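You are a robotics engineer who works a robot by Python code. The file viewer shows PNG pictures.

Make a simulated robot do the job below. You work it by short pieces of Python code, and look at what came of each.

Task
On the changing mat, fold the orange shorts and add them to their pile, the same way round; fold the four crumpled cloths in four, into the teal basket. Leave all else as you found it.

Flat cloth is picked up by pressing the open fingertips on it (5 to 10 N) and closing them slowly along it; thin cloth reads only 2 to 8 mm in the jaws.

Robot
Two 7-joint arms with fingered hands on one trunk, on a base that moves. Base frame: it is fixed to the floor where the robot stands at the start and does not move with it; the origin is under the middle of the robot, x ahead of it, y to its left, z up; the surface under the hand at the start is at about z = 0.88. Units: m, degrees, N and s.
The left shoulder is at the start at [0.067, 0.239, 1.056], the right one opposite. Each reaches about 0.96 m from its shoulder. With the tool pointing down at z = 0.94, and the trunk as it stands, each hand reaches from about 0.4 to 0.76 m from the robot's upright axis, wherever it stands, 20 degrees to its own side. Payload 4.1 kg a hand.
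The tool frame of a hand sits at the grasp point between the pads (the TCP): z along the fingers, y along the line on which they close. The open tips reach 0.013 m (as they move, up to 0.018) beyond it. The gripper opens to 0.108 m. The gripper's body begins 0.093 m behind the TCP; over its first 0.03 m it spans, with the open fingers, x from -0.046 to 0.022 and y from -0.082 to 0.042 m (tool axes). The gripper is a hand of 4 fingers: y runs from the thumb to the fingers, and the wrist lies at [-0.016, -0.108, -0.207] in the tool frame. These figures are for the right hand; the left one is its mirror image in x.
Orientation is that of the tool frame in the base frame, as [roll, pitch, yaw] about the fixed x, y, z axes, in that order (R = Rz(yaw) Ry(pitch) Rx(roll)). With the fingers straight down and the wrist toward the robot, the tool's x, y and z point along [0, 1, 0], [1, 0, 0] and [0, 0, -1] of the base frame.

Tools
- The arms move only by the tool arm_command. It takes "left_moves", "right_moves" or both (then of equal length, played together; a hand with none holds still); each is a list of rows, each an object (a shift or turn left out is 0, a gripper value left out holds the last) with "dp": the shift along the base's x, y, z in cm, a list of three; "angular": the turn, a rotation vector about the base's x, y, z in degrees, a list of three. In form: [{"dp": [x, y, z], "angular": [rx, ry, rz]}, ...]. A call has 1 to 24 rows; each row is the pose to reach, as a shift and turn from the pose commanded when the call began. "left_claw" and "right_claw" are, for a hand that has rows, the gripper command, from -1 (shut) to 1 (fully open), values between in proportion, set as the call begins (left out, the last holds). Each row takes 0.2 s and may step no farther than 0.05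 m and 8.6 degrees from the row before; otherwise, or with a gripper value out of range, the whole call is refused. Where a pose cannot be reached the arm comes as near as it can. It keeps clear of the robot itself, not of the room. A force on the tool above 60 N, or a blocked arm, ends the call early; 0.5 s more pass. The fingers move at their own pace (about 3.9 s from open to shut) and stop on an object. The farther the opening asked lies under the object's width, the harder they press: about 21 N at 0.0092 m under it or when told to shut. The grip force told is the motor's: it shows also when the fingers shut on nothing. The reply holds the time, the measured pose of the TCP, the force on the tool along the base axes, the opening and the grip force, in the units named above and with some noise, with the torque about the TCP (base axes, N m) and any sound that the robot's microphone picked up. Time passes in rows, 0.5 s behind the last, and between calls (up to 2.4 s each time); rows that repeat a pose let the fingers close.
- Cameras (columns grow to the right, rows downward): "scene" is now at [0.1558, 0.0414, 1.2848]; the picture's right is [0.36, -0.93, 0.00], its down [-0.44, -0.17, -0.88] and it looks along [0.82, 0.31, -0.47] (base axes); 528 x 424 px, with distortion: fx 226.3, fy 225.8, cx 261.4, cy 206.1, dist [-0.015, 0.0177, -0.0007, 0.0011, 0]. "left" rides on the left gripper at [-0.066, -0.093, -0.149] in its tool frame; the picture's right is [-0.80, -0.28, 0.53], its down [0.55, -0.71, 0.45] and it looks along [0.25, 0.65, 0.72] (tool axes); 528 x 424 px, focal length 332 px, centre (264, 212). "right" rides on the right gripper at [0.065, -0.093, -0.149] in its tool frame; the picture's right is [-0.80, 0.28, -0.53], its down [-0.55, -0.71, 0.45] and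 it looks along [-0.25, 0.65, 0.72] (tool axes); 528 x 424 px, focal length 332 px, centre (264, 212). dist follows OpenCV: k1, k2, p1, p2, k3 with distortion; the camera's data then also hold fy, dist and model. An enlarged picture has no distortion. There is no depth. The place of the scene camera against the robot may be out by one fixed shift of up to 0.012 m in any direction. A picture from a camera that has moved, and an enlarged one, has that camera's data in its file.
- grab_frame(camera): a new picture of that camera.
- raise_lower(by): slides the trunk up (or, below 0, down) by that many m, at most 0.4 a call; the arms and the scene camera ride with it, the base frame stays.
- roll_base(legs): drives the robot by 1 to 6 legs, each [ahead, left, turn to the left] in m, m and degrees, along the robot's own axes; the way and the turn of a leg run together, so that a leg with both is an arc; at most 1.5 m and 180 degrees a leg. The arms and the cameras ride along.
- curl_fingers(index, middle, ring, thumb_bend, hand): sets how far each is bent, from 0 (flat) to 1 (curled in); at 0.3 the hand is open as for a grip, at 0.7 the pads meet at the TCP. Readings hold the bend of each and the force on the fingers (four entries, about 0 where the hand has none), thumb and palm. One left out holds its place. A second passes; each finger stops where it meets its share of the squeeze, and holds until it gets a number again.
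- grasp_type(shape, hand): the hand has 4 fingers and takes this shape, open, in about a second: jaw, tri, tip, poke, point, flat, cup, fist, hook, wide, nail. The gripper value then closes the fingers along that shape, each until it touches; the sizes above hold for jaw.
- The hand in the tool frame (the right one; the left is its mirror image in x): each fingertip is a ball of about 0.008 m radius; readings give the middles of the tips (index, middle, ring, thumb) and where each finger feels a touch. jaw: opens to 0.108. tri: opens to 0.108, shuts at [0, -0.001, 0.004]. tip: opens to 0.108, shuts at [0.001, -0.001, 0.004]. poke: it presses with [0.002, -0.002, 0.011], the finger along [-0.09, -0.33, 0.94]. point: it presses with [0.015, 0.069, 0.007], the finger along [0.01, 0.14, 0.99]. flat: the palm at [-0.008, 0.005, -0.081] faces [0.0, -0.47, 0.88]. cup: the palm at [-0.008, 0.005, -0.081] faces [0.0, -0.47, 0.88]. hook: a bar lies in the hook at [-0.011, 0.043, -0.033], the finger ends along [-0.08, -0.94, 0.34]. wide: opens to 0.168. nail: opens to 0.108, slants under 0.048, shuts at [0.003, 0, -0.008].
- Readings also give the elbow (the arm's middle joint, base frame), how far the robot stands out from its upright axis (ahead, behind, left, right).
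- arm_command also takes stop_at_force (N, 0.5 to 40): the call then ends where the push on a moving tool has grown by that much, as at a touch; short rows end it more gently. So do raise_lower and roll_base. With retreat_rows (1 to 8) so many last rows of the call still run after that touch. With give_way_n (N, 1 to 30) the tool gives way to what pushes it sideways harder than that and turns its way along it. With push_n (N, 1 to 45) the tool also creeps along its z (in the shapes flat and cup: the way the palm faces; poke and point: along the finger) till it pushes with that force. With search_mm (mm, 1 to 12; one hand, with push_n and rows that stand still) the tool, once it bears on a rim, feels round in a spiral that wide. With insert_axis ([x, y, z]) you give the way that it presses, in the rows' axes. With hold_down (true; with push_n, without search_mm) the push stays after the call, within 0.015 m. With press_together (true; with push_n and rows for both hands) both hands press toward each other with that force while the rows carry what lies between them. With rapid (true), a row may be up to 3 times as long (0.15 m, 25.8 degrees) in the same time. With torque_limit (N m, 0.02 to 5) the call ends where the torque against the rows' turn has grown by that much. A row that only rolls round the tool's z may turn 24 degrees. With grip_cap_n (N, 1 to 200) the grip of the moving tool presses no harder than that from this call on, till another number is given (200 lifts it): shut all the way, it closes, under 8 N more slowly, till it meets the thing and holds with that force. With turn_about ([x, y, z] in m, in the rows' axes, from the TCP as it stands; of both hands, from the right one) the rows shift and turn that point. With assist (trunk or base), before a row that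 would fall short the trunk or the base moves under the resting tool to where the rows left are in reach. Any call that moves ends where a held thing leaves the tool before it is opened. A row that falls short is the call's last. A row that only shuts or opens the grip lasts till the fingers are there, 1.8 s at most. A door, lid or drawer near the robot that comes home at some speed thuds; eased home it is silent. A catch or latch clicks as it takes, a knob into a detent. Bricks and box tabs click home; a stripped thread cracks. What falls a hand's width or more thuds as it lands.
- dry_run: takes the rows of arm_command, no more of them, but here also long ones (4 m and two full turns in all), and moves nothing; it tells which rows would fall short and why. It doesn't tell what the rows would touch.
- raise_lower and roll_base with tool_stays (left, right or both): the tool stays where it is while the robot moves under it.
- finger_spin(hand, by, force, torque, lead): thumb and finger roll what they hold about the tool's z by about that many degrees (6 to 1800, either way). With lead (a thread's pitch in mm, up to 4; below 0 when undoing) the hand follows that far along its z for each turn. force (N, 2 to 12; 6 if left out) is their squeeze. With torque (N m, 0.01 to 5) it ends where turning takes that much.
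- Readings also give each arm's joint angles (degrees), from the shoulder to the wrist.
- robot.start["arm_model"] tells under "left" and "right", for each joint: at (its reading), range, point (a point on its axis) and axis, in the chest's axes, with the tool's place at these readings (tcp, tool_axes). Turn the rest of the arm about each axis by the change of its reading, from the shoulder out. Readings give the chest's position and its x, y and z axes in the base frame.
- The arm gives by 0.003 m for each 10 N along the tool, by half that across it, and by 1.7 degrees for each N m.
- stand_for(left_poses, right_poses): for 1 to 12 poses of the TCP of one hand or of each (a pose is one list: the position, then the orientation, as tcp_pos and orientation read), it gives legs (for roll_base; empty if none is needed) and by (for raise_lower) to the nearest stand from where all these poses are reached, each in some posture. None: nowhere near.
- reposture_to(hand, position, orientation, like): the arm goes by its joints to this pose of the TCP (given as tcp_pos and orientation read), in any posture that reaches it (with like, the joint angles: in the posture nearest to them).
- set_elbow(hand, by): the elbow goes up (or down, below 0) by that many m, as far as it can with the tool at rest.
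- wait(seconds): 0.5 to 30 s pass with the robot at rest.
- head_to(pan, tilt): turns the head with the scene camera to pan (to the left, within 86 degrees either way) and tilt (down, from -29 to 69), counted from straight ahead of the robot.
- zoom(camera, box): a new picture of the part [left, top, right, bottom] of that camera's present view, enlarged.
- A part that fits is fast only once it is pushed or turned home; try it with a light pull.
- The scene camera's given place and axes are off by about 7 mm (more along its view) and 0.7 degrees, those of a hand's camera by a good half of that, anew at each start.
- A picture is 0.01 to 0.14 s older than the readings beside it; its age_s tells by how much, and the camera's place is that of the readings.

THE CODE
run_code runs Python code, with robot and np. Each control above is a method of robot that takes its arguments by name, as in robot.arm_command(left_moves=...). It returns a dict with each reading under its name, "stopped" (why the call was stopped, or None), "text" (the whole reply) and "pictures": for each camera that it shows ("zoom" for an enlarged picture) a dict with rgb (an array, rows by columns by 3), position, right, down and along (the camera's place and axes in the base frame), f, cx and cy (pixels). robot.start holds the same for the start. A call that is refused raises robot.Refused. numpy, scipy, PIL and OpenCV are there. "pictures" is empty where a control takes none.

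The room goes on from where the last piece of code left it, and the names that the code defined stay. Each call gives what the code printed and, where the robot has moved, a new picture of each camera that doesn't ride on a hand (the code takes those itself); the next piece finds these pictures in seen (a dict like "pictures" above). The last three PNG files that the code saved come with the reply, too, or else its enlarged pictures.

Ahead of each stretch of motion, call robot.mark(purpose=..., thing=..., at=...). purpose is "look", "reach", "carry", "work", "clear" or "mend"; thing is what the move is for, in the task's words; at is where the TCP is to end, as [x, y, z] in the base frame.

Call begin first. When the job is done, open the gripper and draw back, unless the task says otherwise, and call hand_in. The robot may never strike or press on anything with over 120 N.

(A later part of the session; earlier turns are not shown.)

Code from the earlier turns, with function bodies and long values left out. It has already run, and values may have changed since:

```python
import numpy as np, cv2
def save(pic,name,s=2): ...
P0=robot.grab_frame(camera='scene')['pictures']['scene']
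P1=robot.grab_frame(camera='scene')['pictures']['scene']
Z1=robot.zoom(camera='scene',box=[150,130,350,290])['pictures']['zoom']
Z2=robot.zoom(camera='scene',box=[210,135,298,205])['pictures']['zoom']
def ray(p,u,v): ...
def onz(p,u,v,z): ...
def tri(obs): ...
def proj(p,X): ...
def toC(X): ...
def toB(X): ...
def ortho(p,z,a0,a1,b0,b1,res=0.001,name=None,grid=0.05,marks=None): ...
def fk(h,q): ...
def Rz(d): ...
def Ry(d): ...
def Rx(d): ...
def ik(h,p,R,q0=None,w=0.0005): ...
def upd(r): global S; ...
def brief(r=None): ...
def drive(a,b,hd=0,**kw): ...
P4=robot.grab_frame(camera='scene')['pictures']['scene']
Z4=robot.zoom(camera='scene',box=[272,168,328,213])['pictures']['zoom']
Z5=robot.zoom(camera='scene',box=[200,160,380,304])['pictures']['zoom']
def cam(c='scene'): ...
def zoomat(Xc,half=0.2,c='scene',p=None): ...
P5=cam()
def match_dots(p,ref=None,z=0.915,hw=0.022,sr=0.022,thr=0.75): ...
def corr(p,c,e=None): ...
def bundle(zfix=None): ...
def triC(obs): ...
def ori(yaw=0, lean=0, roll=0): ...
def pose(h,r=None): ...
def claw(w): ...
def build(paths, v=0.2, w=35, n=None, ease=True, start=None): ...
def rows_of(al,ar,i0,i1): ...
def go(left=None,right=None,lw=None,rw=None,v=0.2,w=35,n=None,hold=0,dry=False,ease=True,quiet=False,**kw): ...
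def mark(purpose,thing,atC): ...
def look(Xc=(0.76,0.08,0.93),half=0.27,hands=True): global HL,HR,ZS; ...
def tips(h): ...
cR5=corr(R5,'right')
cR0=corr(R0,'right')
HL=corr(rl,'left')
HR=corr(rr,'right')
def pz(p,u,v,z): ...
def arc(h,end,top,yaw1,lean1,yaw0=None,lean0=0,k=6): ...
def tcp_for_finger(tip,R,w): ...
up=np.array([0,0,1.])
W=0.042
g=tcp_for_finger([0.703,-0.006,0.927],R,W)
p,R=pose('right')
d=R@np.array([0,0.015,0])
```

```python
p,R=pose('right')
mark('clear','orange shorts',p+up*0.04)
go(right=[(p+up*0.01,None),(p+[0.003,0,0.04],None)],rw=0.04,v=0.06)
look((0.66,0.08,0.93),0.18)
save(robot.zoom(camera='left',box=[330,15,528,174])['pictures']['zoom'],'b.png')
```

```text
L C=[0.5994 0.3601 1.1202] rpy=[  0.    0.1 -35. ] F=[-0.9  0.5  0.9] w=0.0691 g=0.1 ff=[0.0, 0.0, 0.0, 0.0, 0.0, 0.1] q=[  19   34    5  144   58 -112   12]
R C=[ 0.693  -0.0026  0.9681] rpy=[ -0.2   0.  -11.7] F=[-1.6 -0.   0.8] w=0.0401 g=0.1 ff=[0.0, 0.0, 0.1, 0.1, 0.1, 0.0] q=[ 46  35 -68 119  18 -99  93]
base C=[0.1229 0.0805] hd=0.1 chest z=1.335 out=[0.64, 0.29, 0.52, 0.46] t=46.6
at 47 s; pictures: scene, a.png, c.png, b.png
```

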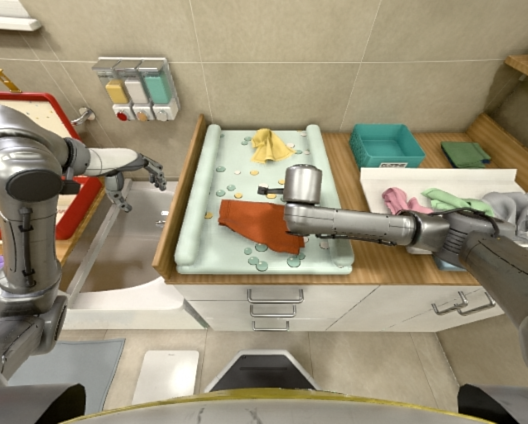

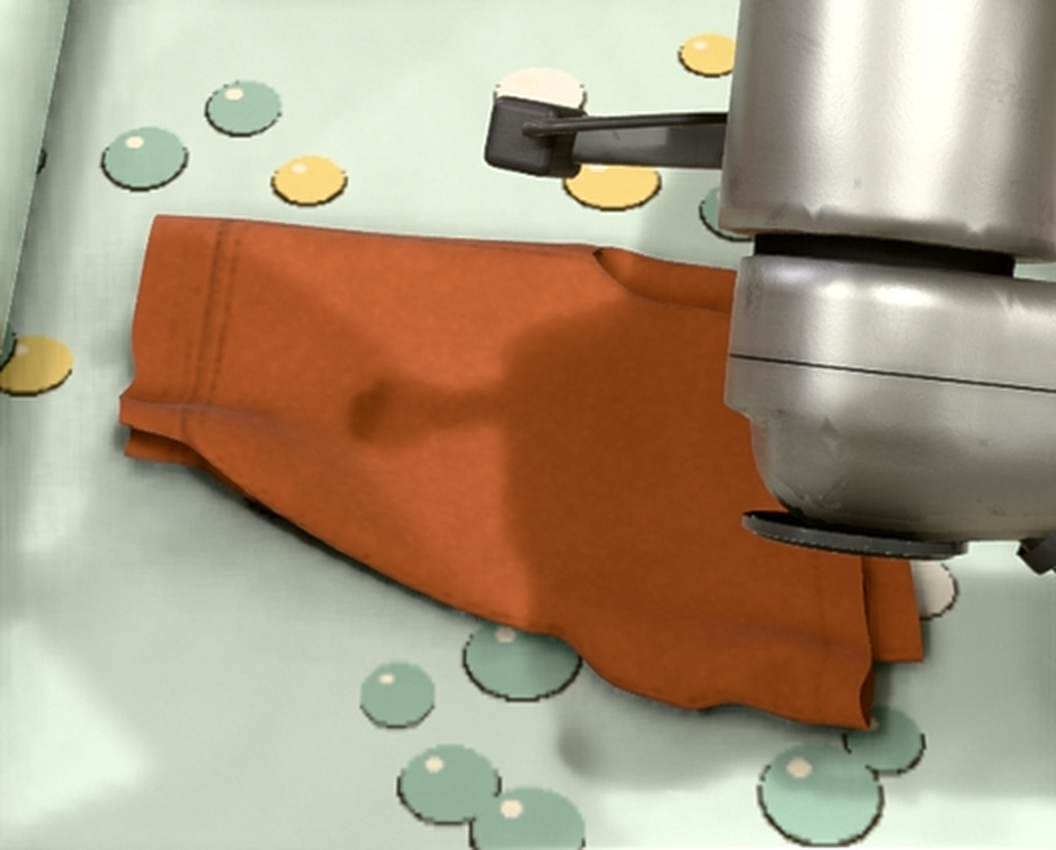

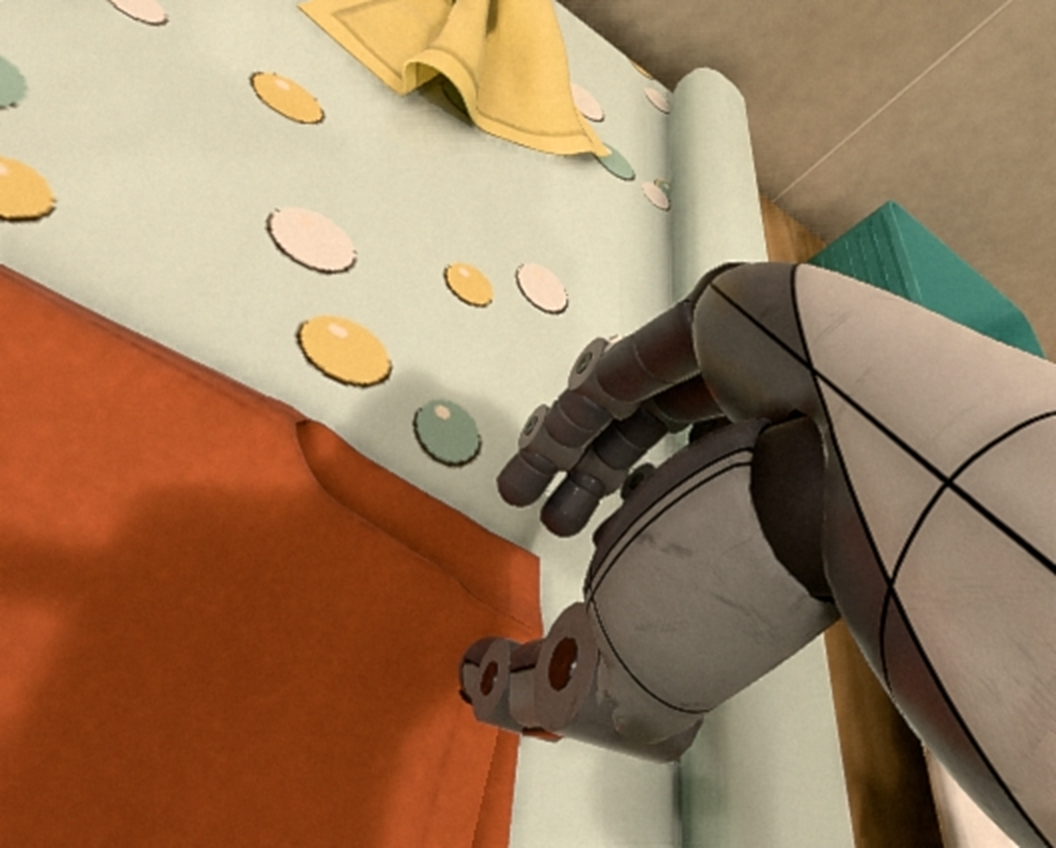

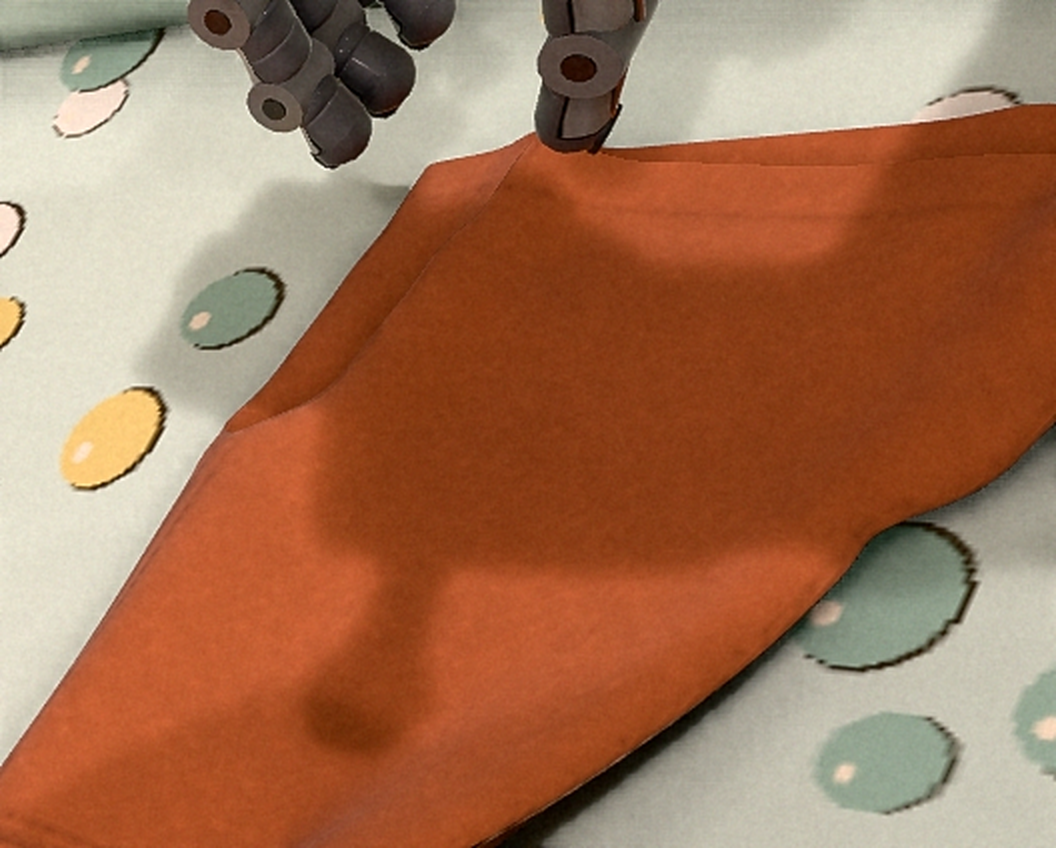

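```python
ortho(ZS,0.925,0.50,0.80,-0.08,0.28,res=0.0004,name='a.png');
print('waist far',triC([(ZS,155,216),(HL,626,372)]))
print('waist near bottom',triC([(ZS,125,457),(HL,757,421)]))
print('hem',pz(ZS,922,660,0.919),pz(ZS,870,730,0.925),pz(HR,540,558,0.921))
save(HL,'b.png')
```

```text
waist far (array([0.746 , 0.2231, 0.9343]), array([0.0001, 0.0001]))
waist near bottom (array([0.6544, 0.225 , 0.9168]), array([0.0012, 0.0012]))
hem [ 0.5756 -0.0389  0.919 ] [ 0.5483 -0.019   0.925 ] [ 0.7244 -0.0374  0.921 ]
at 47 s; pictures: a.png, b.png
```

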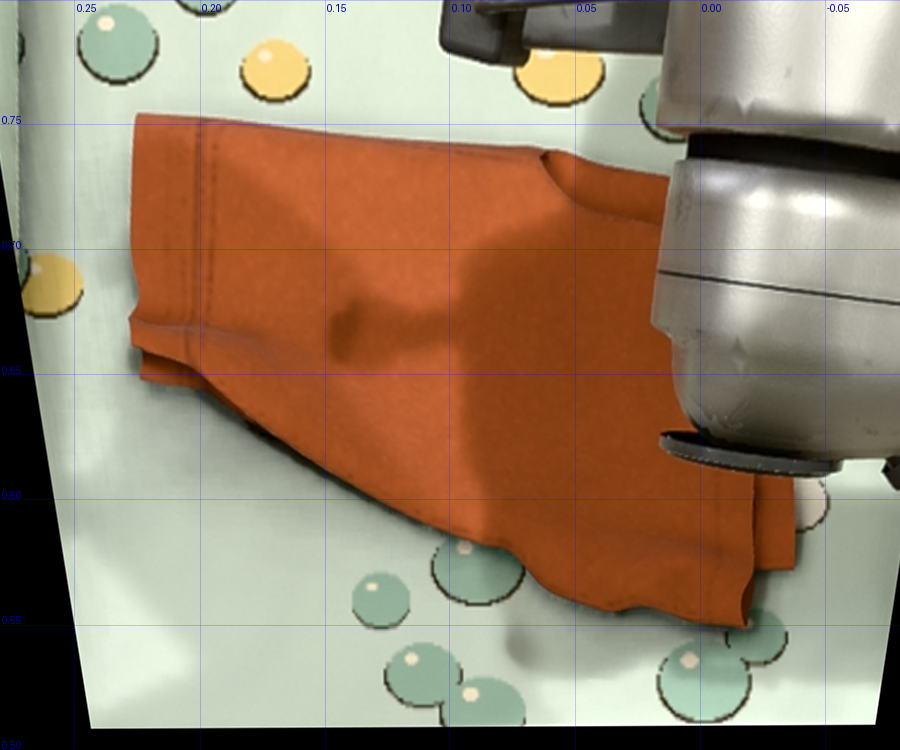

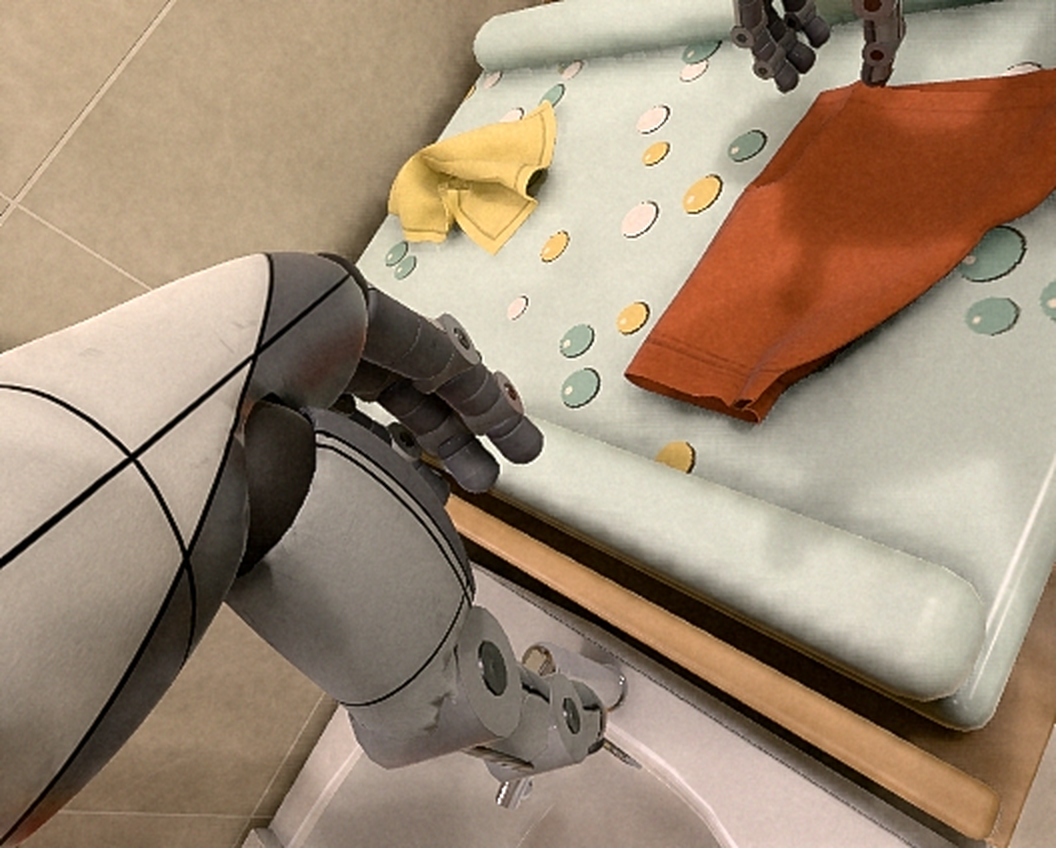

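```python
R=ori(88,-3);W=0.032
g=tcp_for_finger([0.697,0.2355,0.9245],R,W);print(g)
path=[([0.695,0.10,1.00],ori(45)),(g+[0,-0.003,0.035],R),(g+up*0.008,R),(g,R)]
go(right=path,v=0.13,w=40,dry=True)
mark('reach','orange shorts, waistband',g)
go(right=path,rw=W,v=0.13,w=40)
look((0.68,0.15,0.93),0.18)
save(robot.zoom(camera='left',box=[250,130,420,266])['pictures']['zoom'],'b.png')
```

```text
[0.6962 0.2128 0.9297]
15 rows: every row is in reach
right fingertips at the last pose, as now bent (base frame): [[0.56, 0.468, 0.924], [0.576, 0.473, 0.924], [0.594, 0.48, 0.927], [0.587, 0.418, 0.927]]
L C=[0.5989 0.3604 1.1202] rpy=[ -0.   0. -35.] F=[-1.1  0.6  1.4] w=0.0691 g=0.1 ff=[0.1, 0.0, 0.0, 0.0, 0.0, 0.1] q=[  19   34    5  144   58 -112   12]
R C=[0.6967 0.2129 0.9303] rpy=[ 0.   3.1 87.6] F=[-1.1 -1.2  5.4] w=0.0319 g=0.0 ff=[0.0, 0.6, 0.0, 0.0, 0.0, 0.0] q=[ 70  22 -83  90  75 -44  -6]
base C=[0.123  0.0804] hd=0.1 chest z=1.336 out=[0.63, 0.29, 0.52, 0.34] t=50.0
at 50 s; pictures: scene, a.png, c.png, b.png
```

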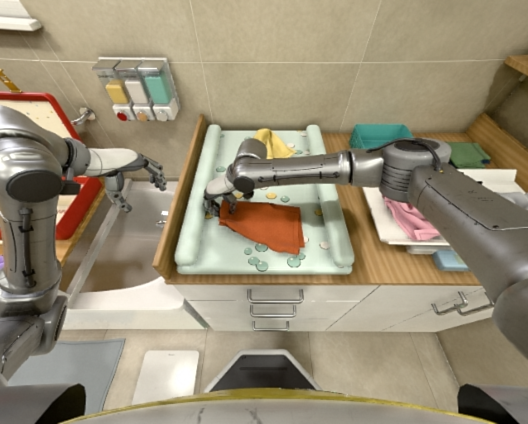

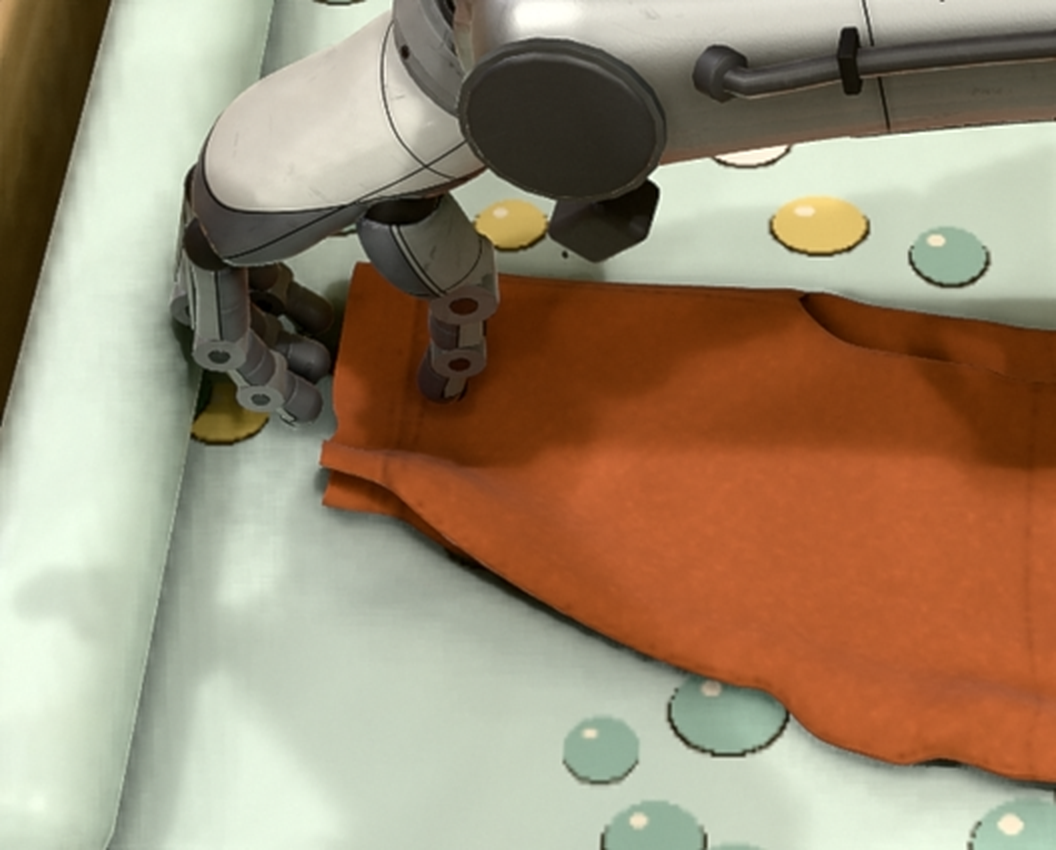

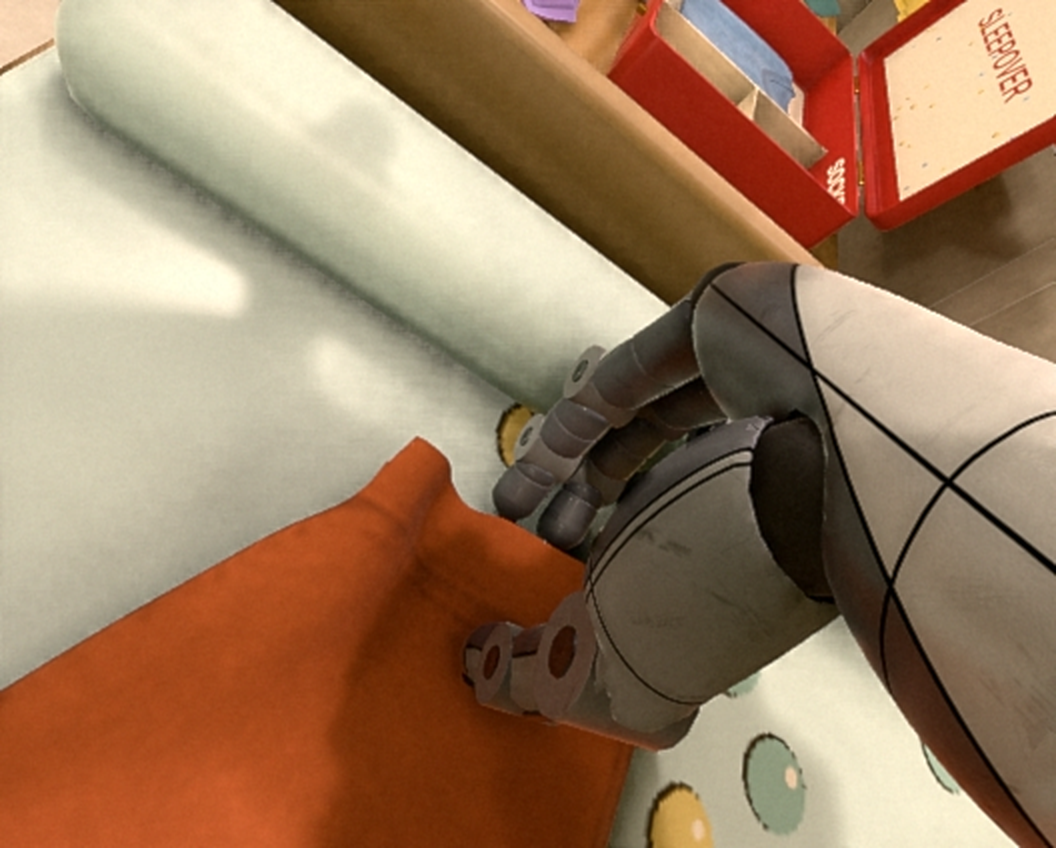

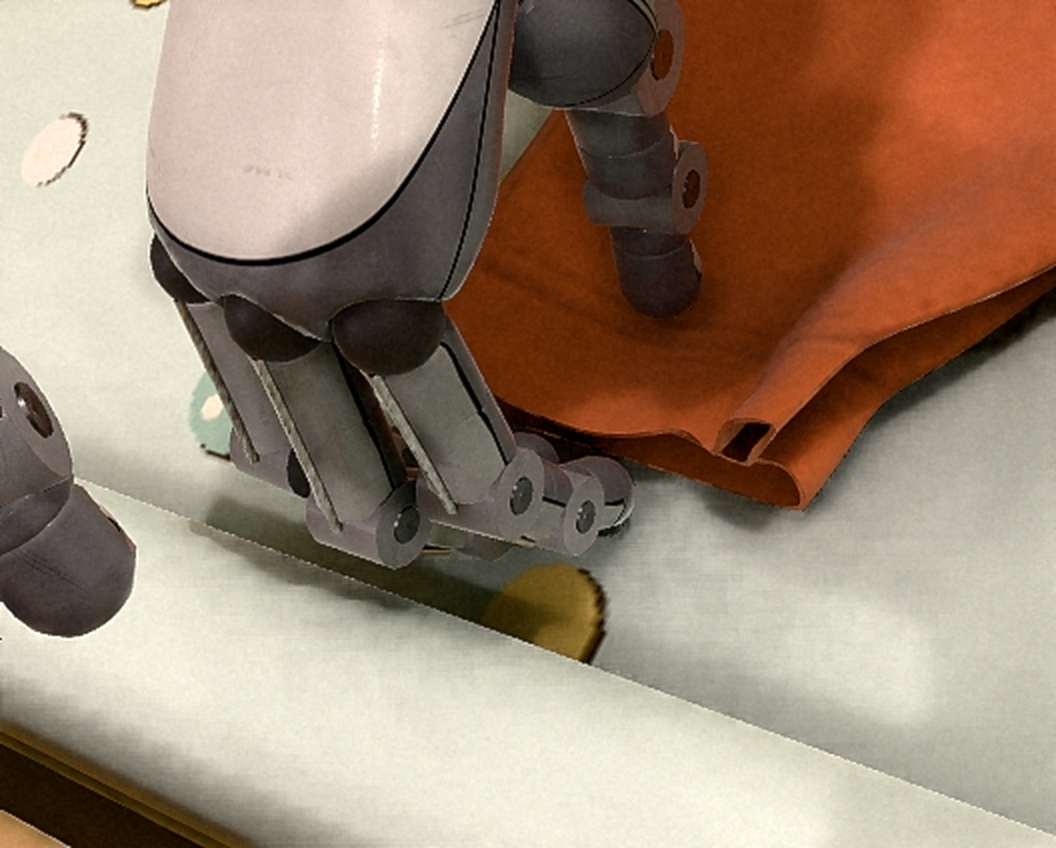

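```python
p,R=pose('right');d=Rz(88)@np.array([-0.008,0,0])
mark('work','orange shorts, pinch the waistband',p+d)
go(right=[(p+d*0.15-up*0.001,None),(p+d-up*0.001,None)],rw=0,n=6,hold=2,ease=False)
look((0.68,0.15,0.93),0.14)
save(robot.zoom(camera='left',box=[250,130,420,266])['pictures']['zoom'],'b.png')
```

```text
L C=[0.599  0.3603 1.1202] rpy=[ -0.   0. -35.] F=[-1.   0.3  1.4] w=0.0691 g=0.1 ff=[0.1, 0.0, 0.0, 0.1, 0.0, 0.1] q=[  19   34    5  144   58 -112   12]
R C=[0.6963 0.2052 0.9306] rpy=[-0.   3.  87.7] F=[-1.4 -0.6  7.6] w=0.0000 g=21.1 ff=[0.0, 0.0, 0.0, 0.1, 0.1, 0.0] q=[ 69  23 -83  91  75 -44  -7]
base C=[0.1229 0.0805] hd=0.1 chest z=1.336 out=[0.63, 0.29, 0.52, 0.35] t=52.1
at 53 s; pictures: scene, a.png, c.png, b.png
```

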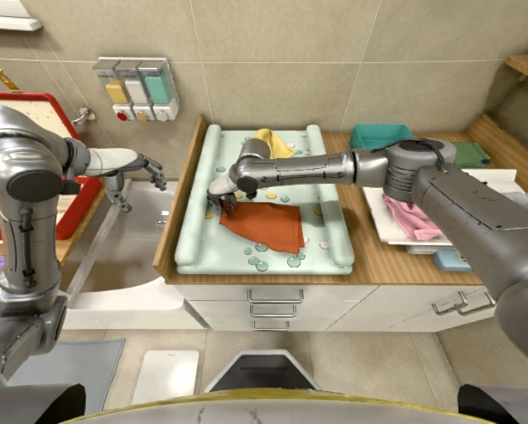

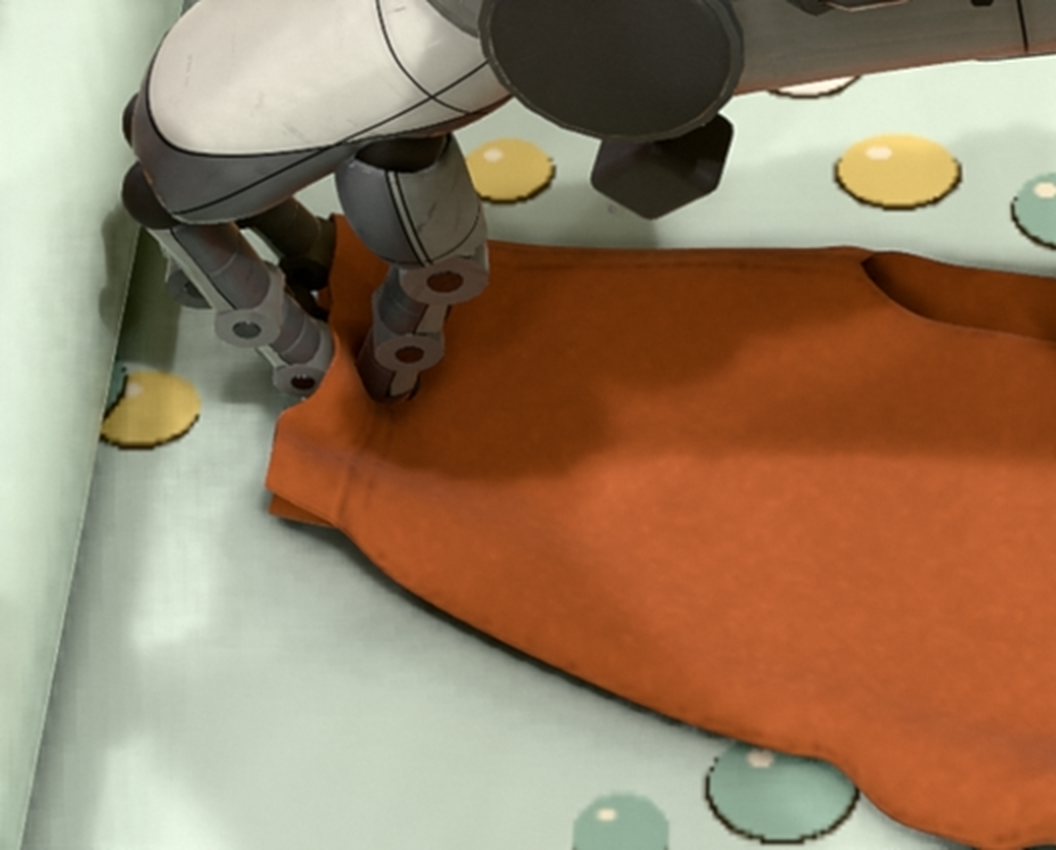

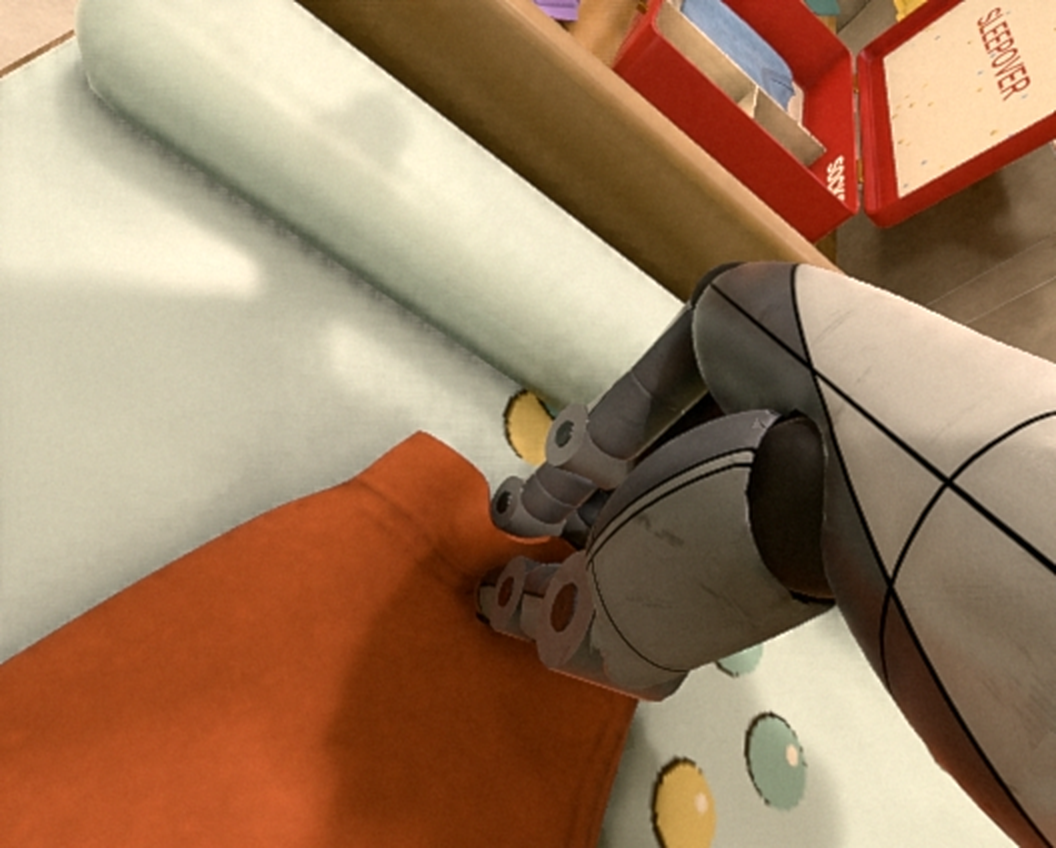

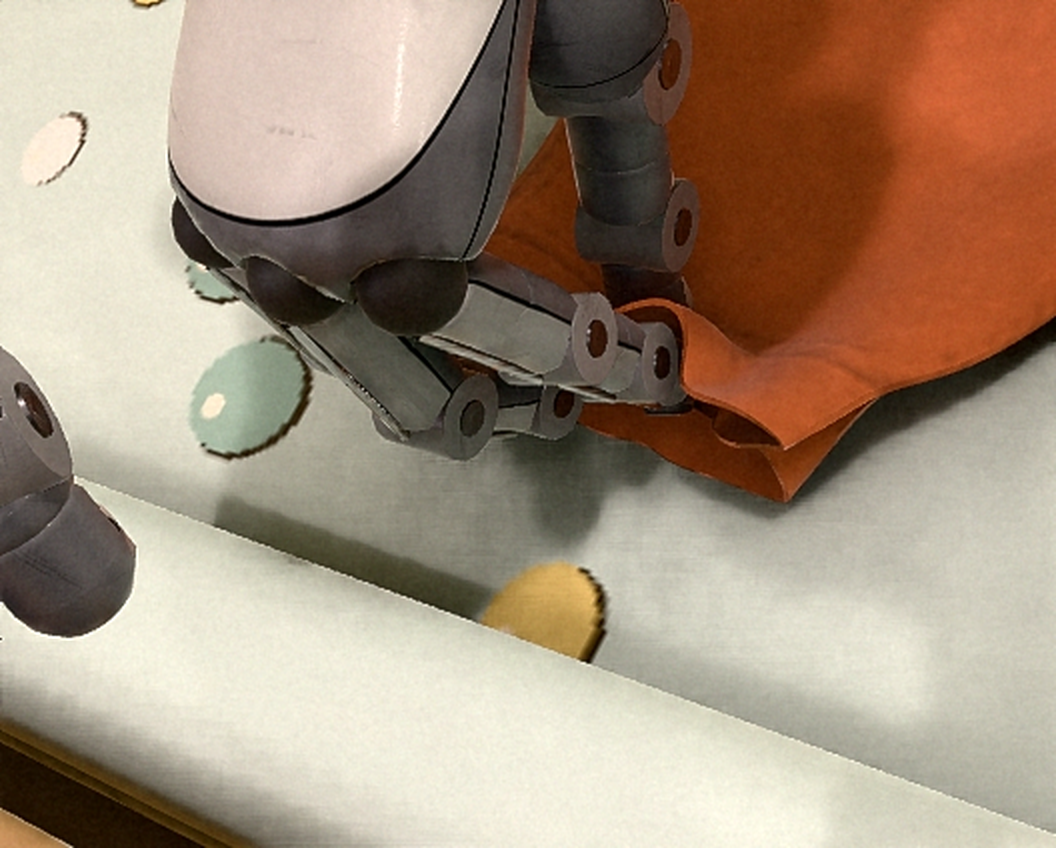

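```python
e=np.array([0.676,-0.022,0.953])
path=arc('right',e,0.095,83,32)
go(right=path,v=0.12,dry=True)
mark('work','orange shorts, fold the waist onto the hems',e)
go(right=path,v=0.12)
look((0.66,0.05,0.93),0.16)
save(robot.zoom(camera='left',box=[328,10,528,170])['pictures']['zoom'],'b.png')
```

```text
15 rows: every row is in reach
right fingertips at the last pose, as now bent (base frame): [[0.63, 0.219, 0.949], [0.649, 0.224, 0.949], [0.667, 0.224, 0.95], [0.641, 0.211, 0.945]]
L C=[0.5994 0.3593 1.1203] rpy=[  0.    0.1 -35. ] F=[-0.9  0.   1.1] w=0.0691 g=0.0 ff=[0.0, 0.0, 0.1, 0.0, 0.0, 0.0] q=[  19   34    5  144   58 -112   12]
R C=[ 0.6758 -0.0233  0.9504] rpy=[  0.4 -32.   82.9] F=[-2.5  0.4  1.7] w=0.0000 g=21.3 ff=[0.0, 0.0, 0.0, 0.1, 0.0, 0.0] q=[ 36  54 -50 104 122 -37 -68]
base C=[0.123  0.0804] hd=0.1 chest z=1.335 out=[0.6, 0.29, 0.52, 0.59] t=56.2
at 56 s; pictures: scene, a.png, c.png, b.png
```

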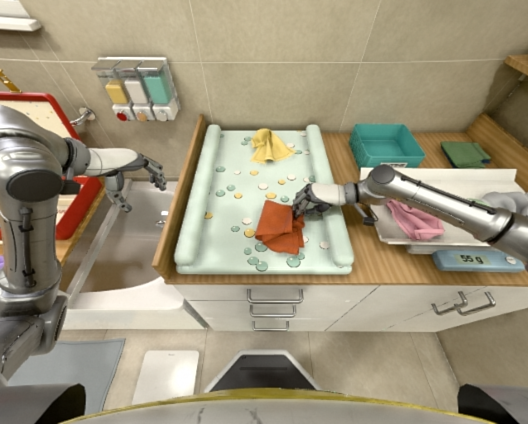

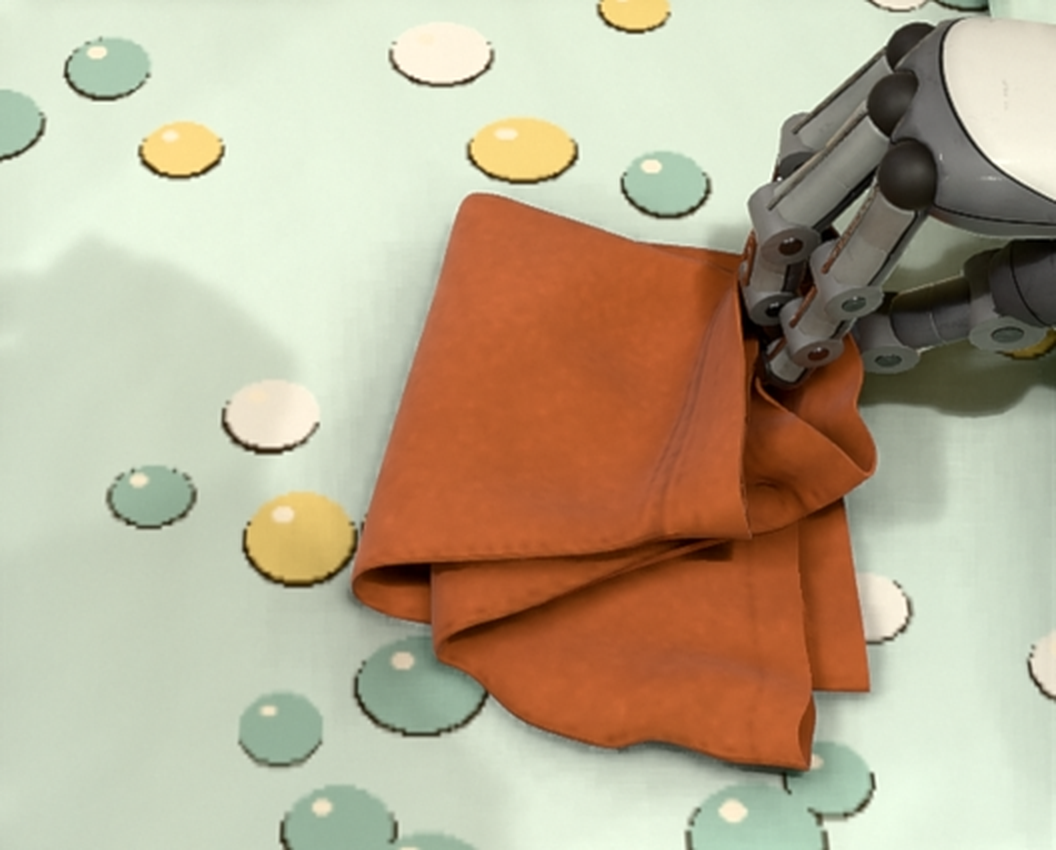

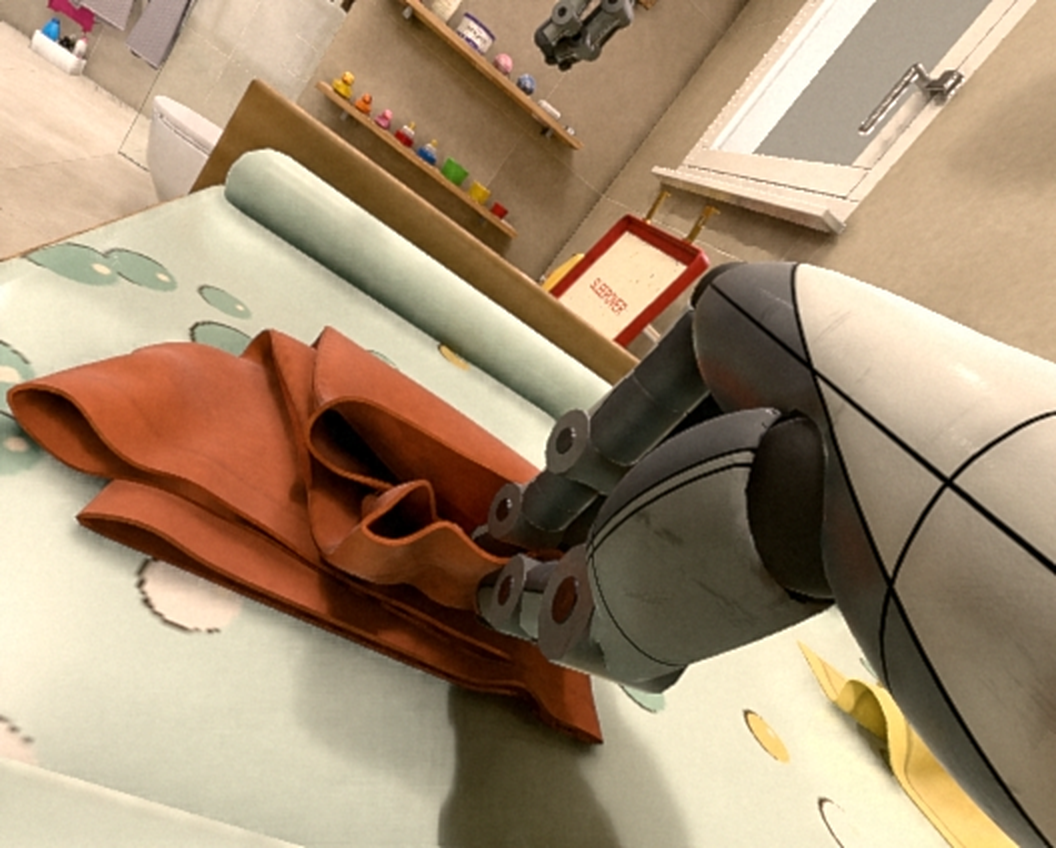

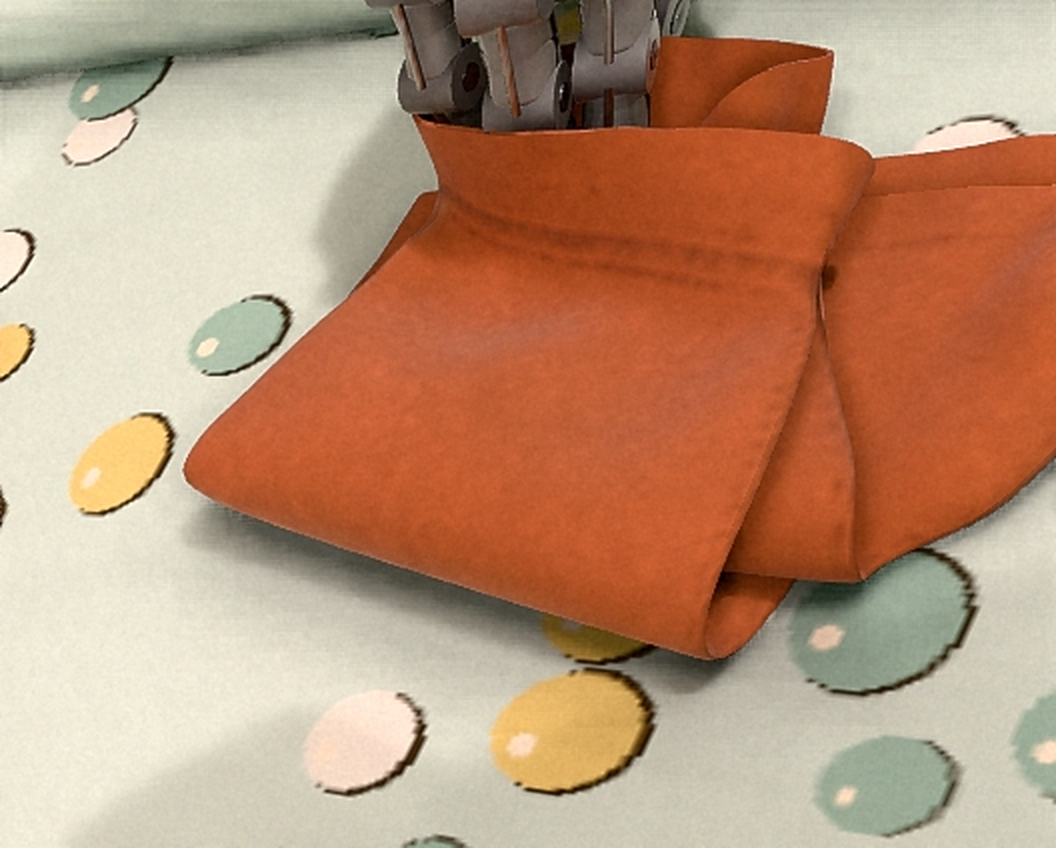

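```python
p,R=pose('right')
mark('clear','orange shorts',[0.66,-0.12,1.06])
go(right=[(p+[0,-0.016,0.003],None)],rw=0.03,n=5,ease=False,quiet=True)
go(right=[(p+[-0.002,-0.045,0.012],ori(83,24)),(p+[-0.01,-0.075,0.05],ori(75,15)),([0.66,-0.14,1.08],ori(55,5))],v=0.12)
look((0.66,0.05,0.93),0.16)
ortho(ZS,0.93,0.50,0.80,-0.12,0.2,res=0.0004,name='b.png');
```

```text
L C=[0.5994 0.359  1.1204] rpy=[  0.    0.1 -35. ] F=[-0.6  0.4  1.1] w=0.0691 g=0.0 ff=[0.0, 0.0, 0.1, 0.0, 0.1, 0.1] q=[  19   34    5  144   58 -112   12]
R C=[ 0.6596 -0.1399  1.0799] rpy=[ 0.  -5.2 55.1] F=[-2.5  1.6  1.2] w=0.0291 g=0.1 ff=[0.0, 0.0, 0.0, 0.0, 0.0, 0.0] q=[ 51  81 -63 133  69 -38  15]
base C=[0.1229 0.0805] hd=0.1 chest z=1.336 out=[0.6, 0.29, 0.52, 0.66] t=60.2
at 60 s; pictures: scene, a.png, c.png, b.png
```

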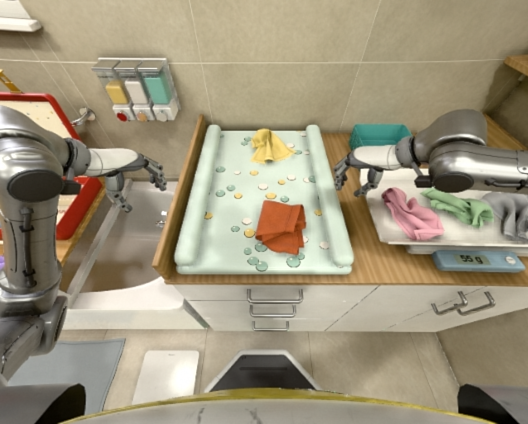

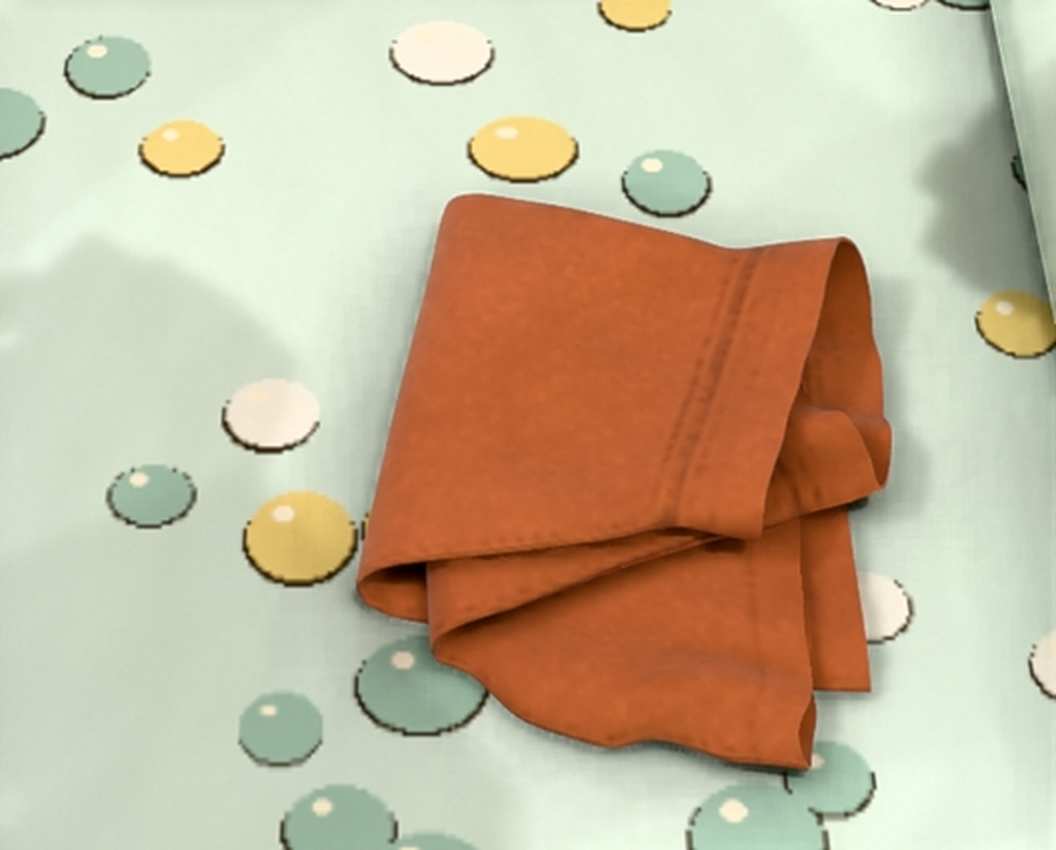

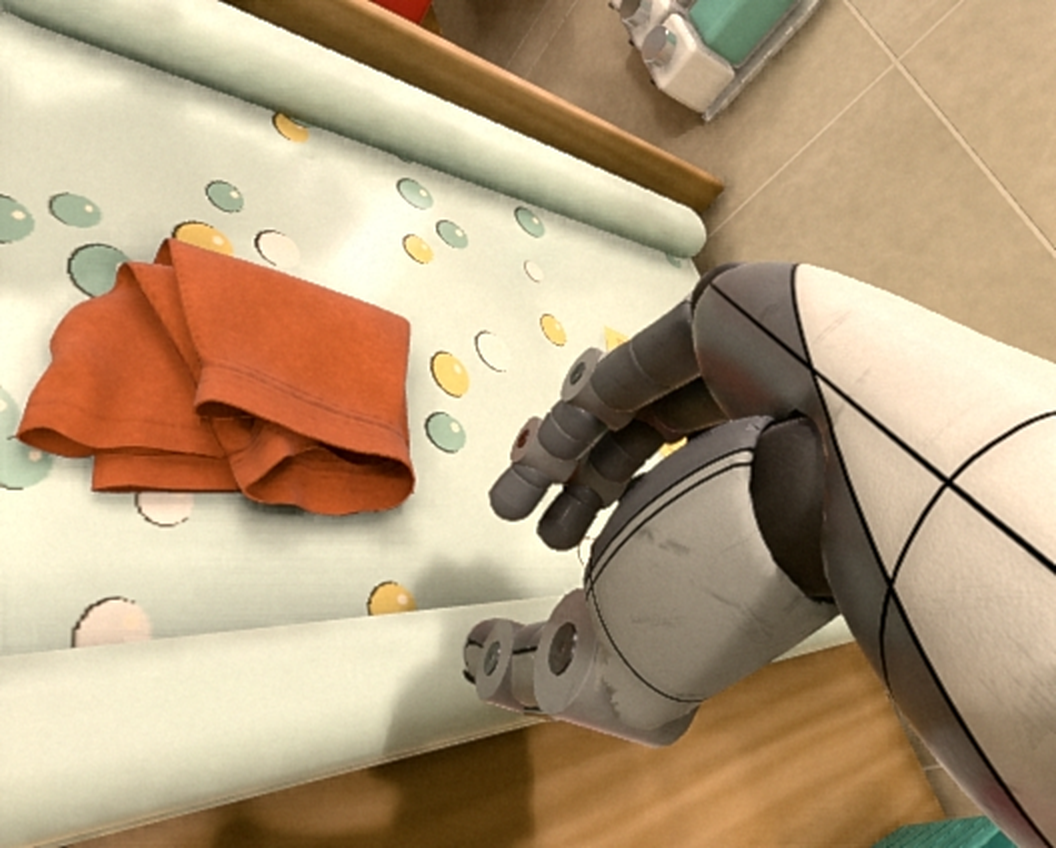

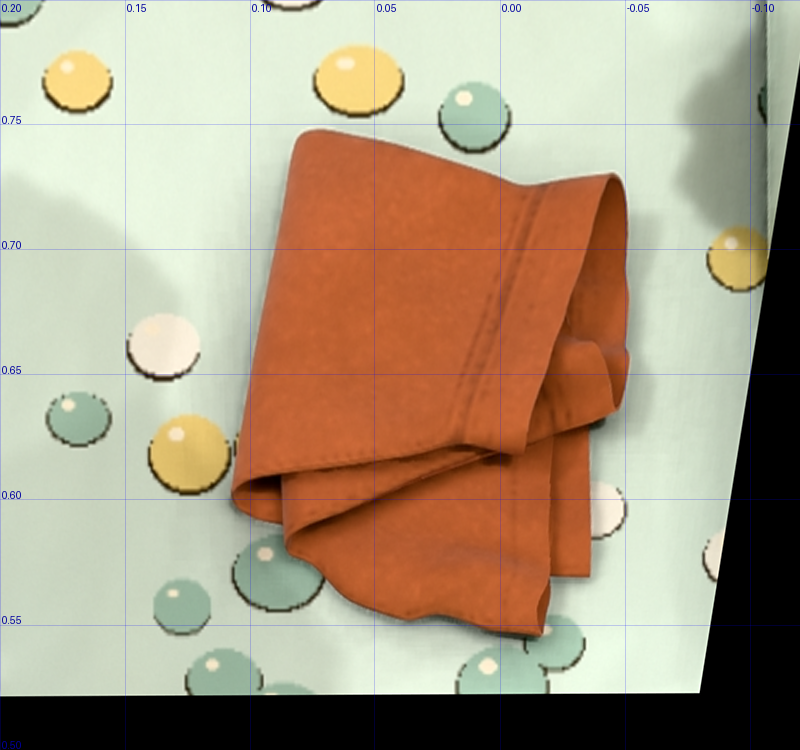

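```python
cZ4=corr(Z4,'scene');cZ2=corr(Z2,'scene');cZ5=corr(Z5,'scene');cP4=corr(P4,'scene');cP5=corr(P5,'scene');cP0=corr(P0,'scene');cP1=corr(P1,'scene');cZ1=corr(Z1,'scene')
print('pile far left',triC([(cZ4,203,362),(cZ2,246,400),(cR5,834,697)]))
print('pile far right',triC([(cZ4,597,235),(cZ2,531,335),(cR5,893,740)]))
print('pile near band',triC([(cZ4,817,383),(cR5,900,805)]))
print('counter corner',triC([(cZ4,405,143),(cZ2,425,318)]))
print('board top',triC([(cZ5,560,8),(cZ2,430,118),(cP0,895,318)]))
print('lower shelf far',triC([(cP4,575,257),(cP0,897,214),(cR0,985,91),(cP1,464,210)]))
print('basket FL',triC([(cZ5,92,212),(cR0,535,68),(cP0,660,329)]))
print('basket NL',triC([(cZ5,215,340),(cR0,535,203),(cZ1,85,287)]))
print('basket FR',triC([(cZ5,305,140),(cR0,683,158),(cZ1,233,164)]))
print('basket NR',triC([(cZ5,450,243),(cZ1,352,220),(cR5,783,757)]))
print('tray FL',triC([(cZ5,207,413),(cR0,491,238),(cP0,676,381)]))
print('tray FR',triC([(cZ5,765,184),(cZ1,676,181),(cP0,1002,383)]))
print('tray NL',triC([(cZ5,458,745),(cZ1,260,600),(cR0,470,628)]))
print('tray floor FL',triC([(cZ5,228,468),(cZ1,80,410),(cR0,469,287)]))
for u,v in [(860,328),(835,320)]: 
    o,d=ray(cP4,u/2,v/2);print(toC(o+d*(1.195-o[2])/d[2]))
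print('upper',triC([(cP4,905,170),(cP1,722,20)]))
save(cam(),'a.png')
```

```text
pile far left (array([ 1.0977, -0.697 ,  0.9088]), array([0.0015, 0.0023, 0.0024]))
pile far right (array([ 1.0989, -0.8548,  0.9025]), array([0.0015, 0.0016, 0.003 ]))
pile near band (array([ 1.0047, -0.8599,  0.8963]), array([0.0024, 0.0024]))
counter corner (array([ 1.2112, -0.877 ,  0.8822]), array([0.0002, 0.0002]))
board top (array([ 1.2167, -0.8862,  0.9766]), array([0.0006, 0.0032, 0.0034]))
lower shelf far (array([ 1.1852, -0.7803,  1.2003]), array([0.0025, 0.0039, 0.0024, 0.0045]))
basket FL (array([ 1.1271, -0.3081,  0.9751]), array([0.0012, 0.0027, 0.0015]))
basket NL (array([ 0.9324, -0.3116,  0.9686]), array([0.0017, 0.001 , 0.0026]))
basket FR (array([ 1.1404, -0.5211,  0.9695]), array([0.0025, 0.0023, 0.0013]))
basket NR (array([ 0.927 , -0.5185,  0.974 ]), array([0.0019, 0.0011, 0.0009]))
tray FL (array([ 0.8704, -0.2693,  0.9639]), array([0.0004, 0.0008, 0.0004]))
tray FR (array([ 0.8625, -0.8072,  0.9632]), array([0.0006, 0.0013, 0.0015]))
tray NL (array([ 0.5734, -0.2609,  0.9471]), array([0.0098, 0.0063, 0.0105]))
tray floor FL (array([ 0.8575, -0.2747,  0.9193]), array([0.0013, 0.0011, 0.0012]))
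[ 0.5475 -0.9321  1.195 ]
[ 0.5924 -0.9324  1.195 ]
upper (array([ 0.5422, -0.7806,  1.4608]), array([0.0084, 0.0084]))
at 60 s; pictures: a.png
```

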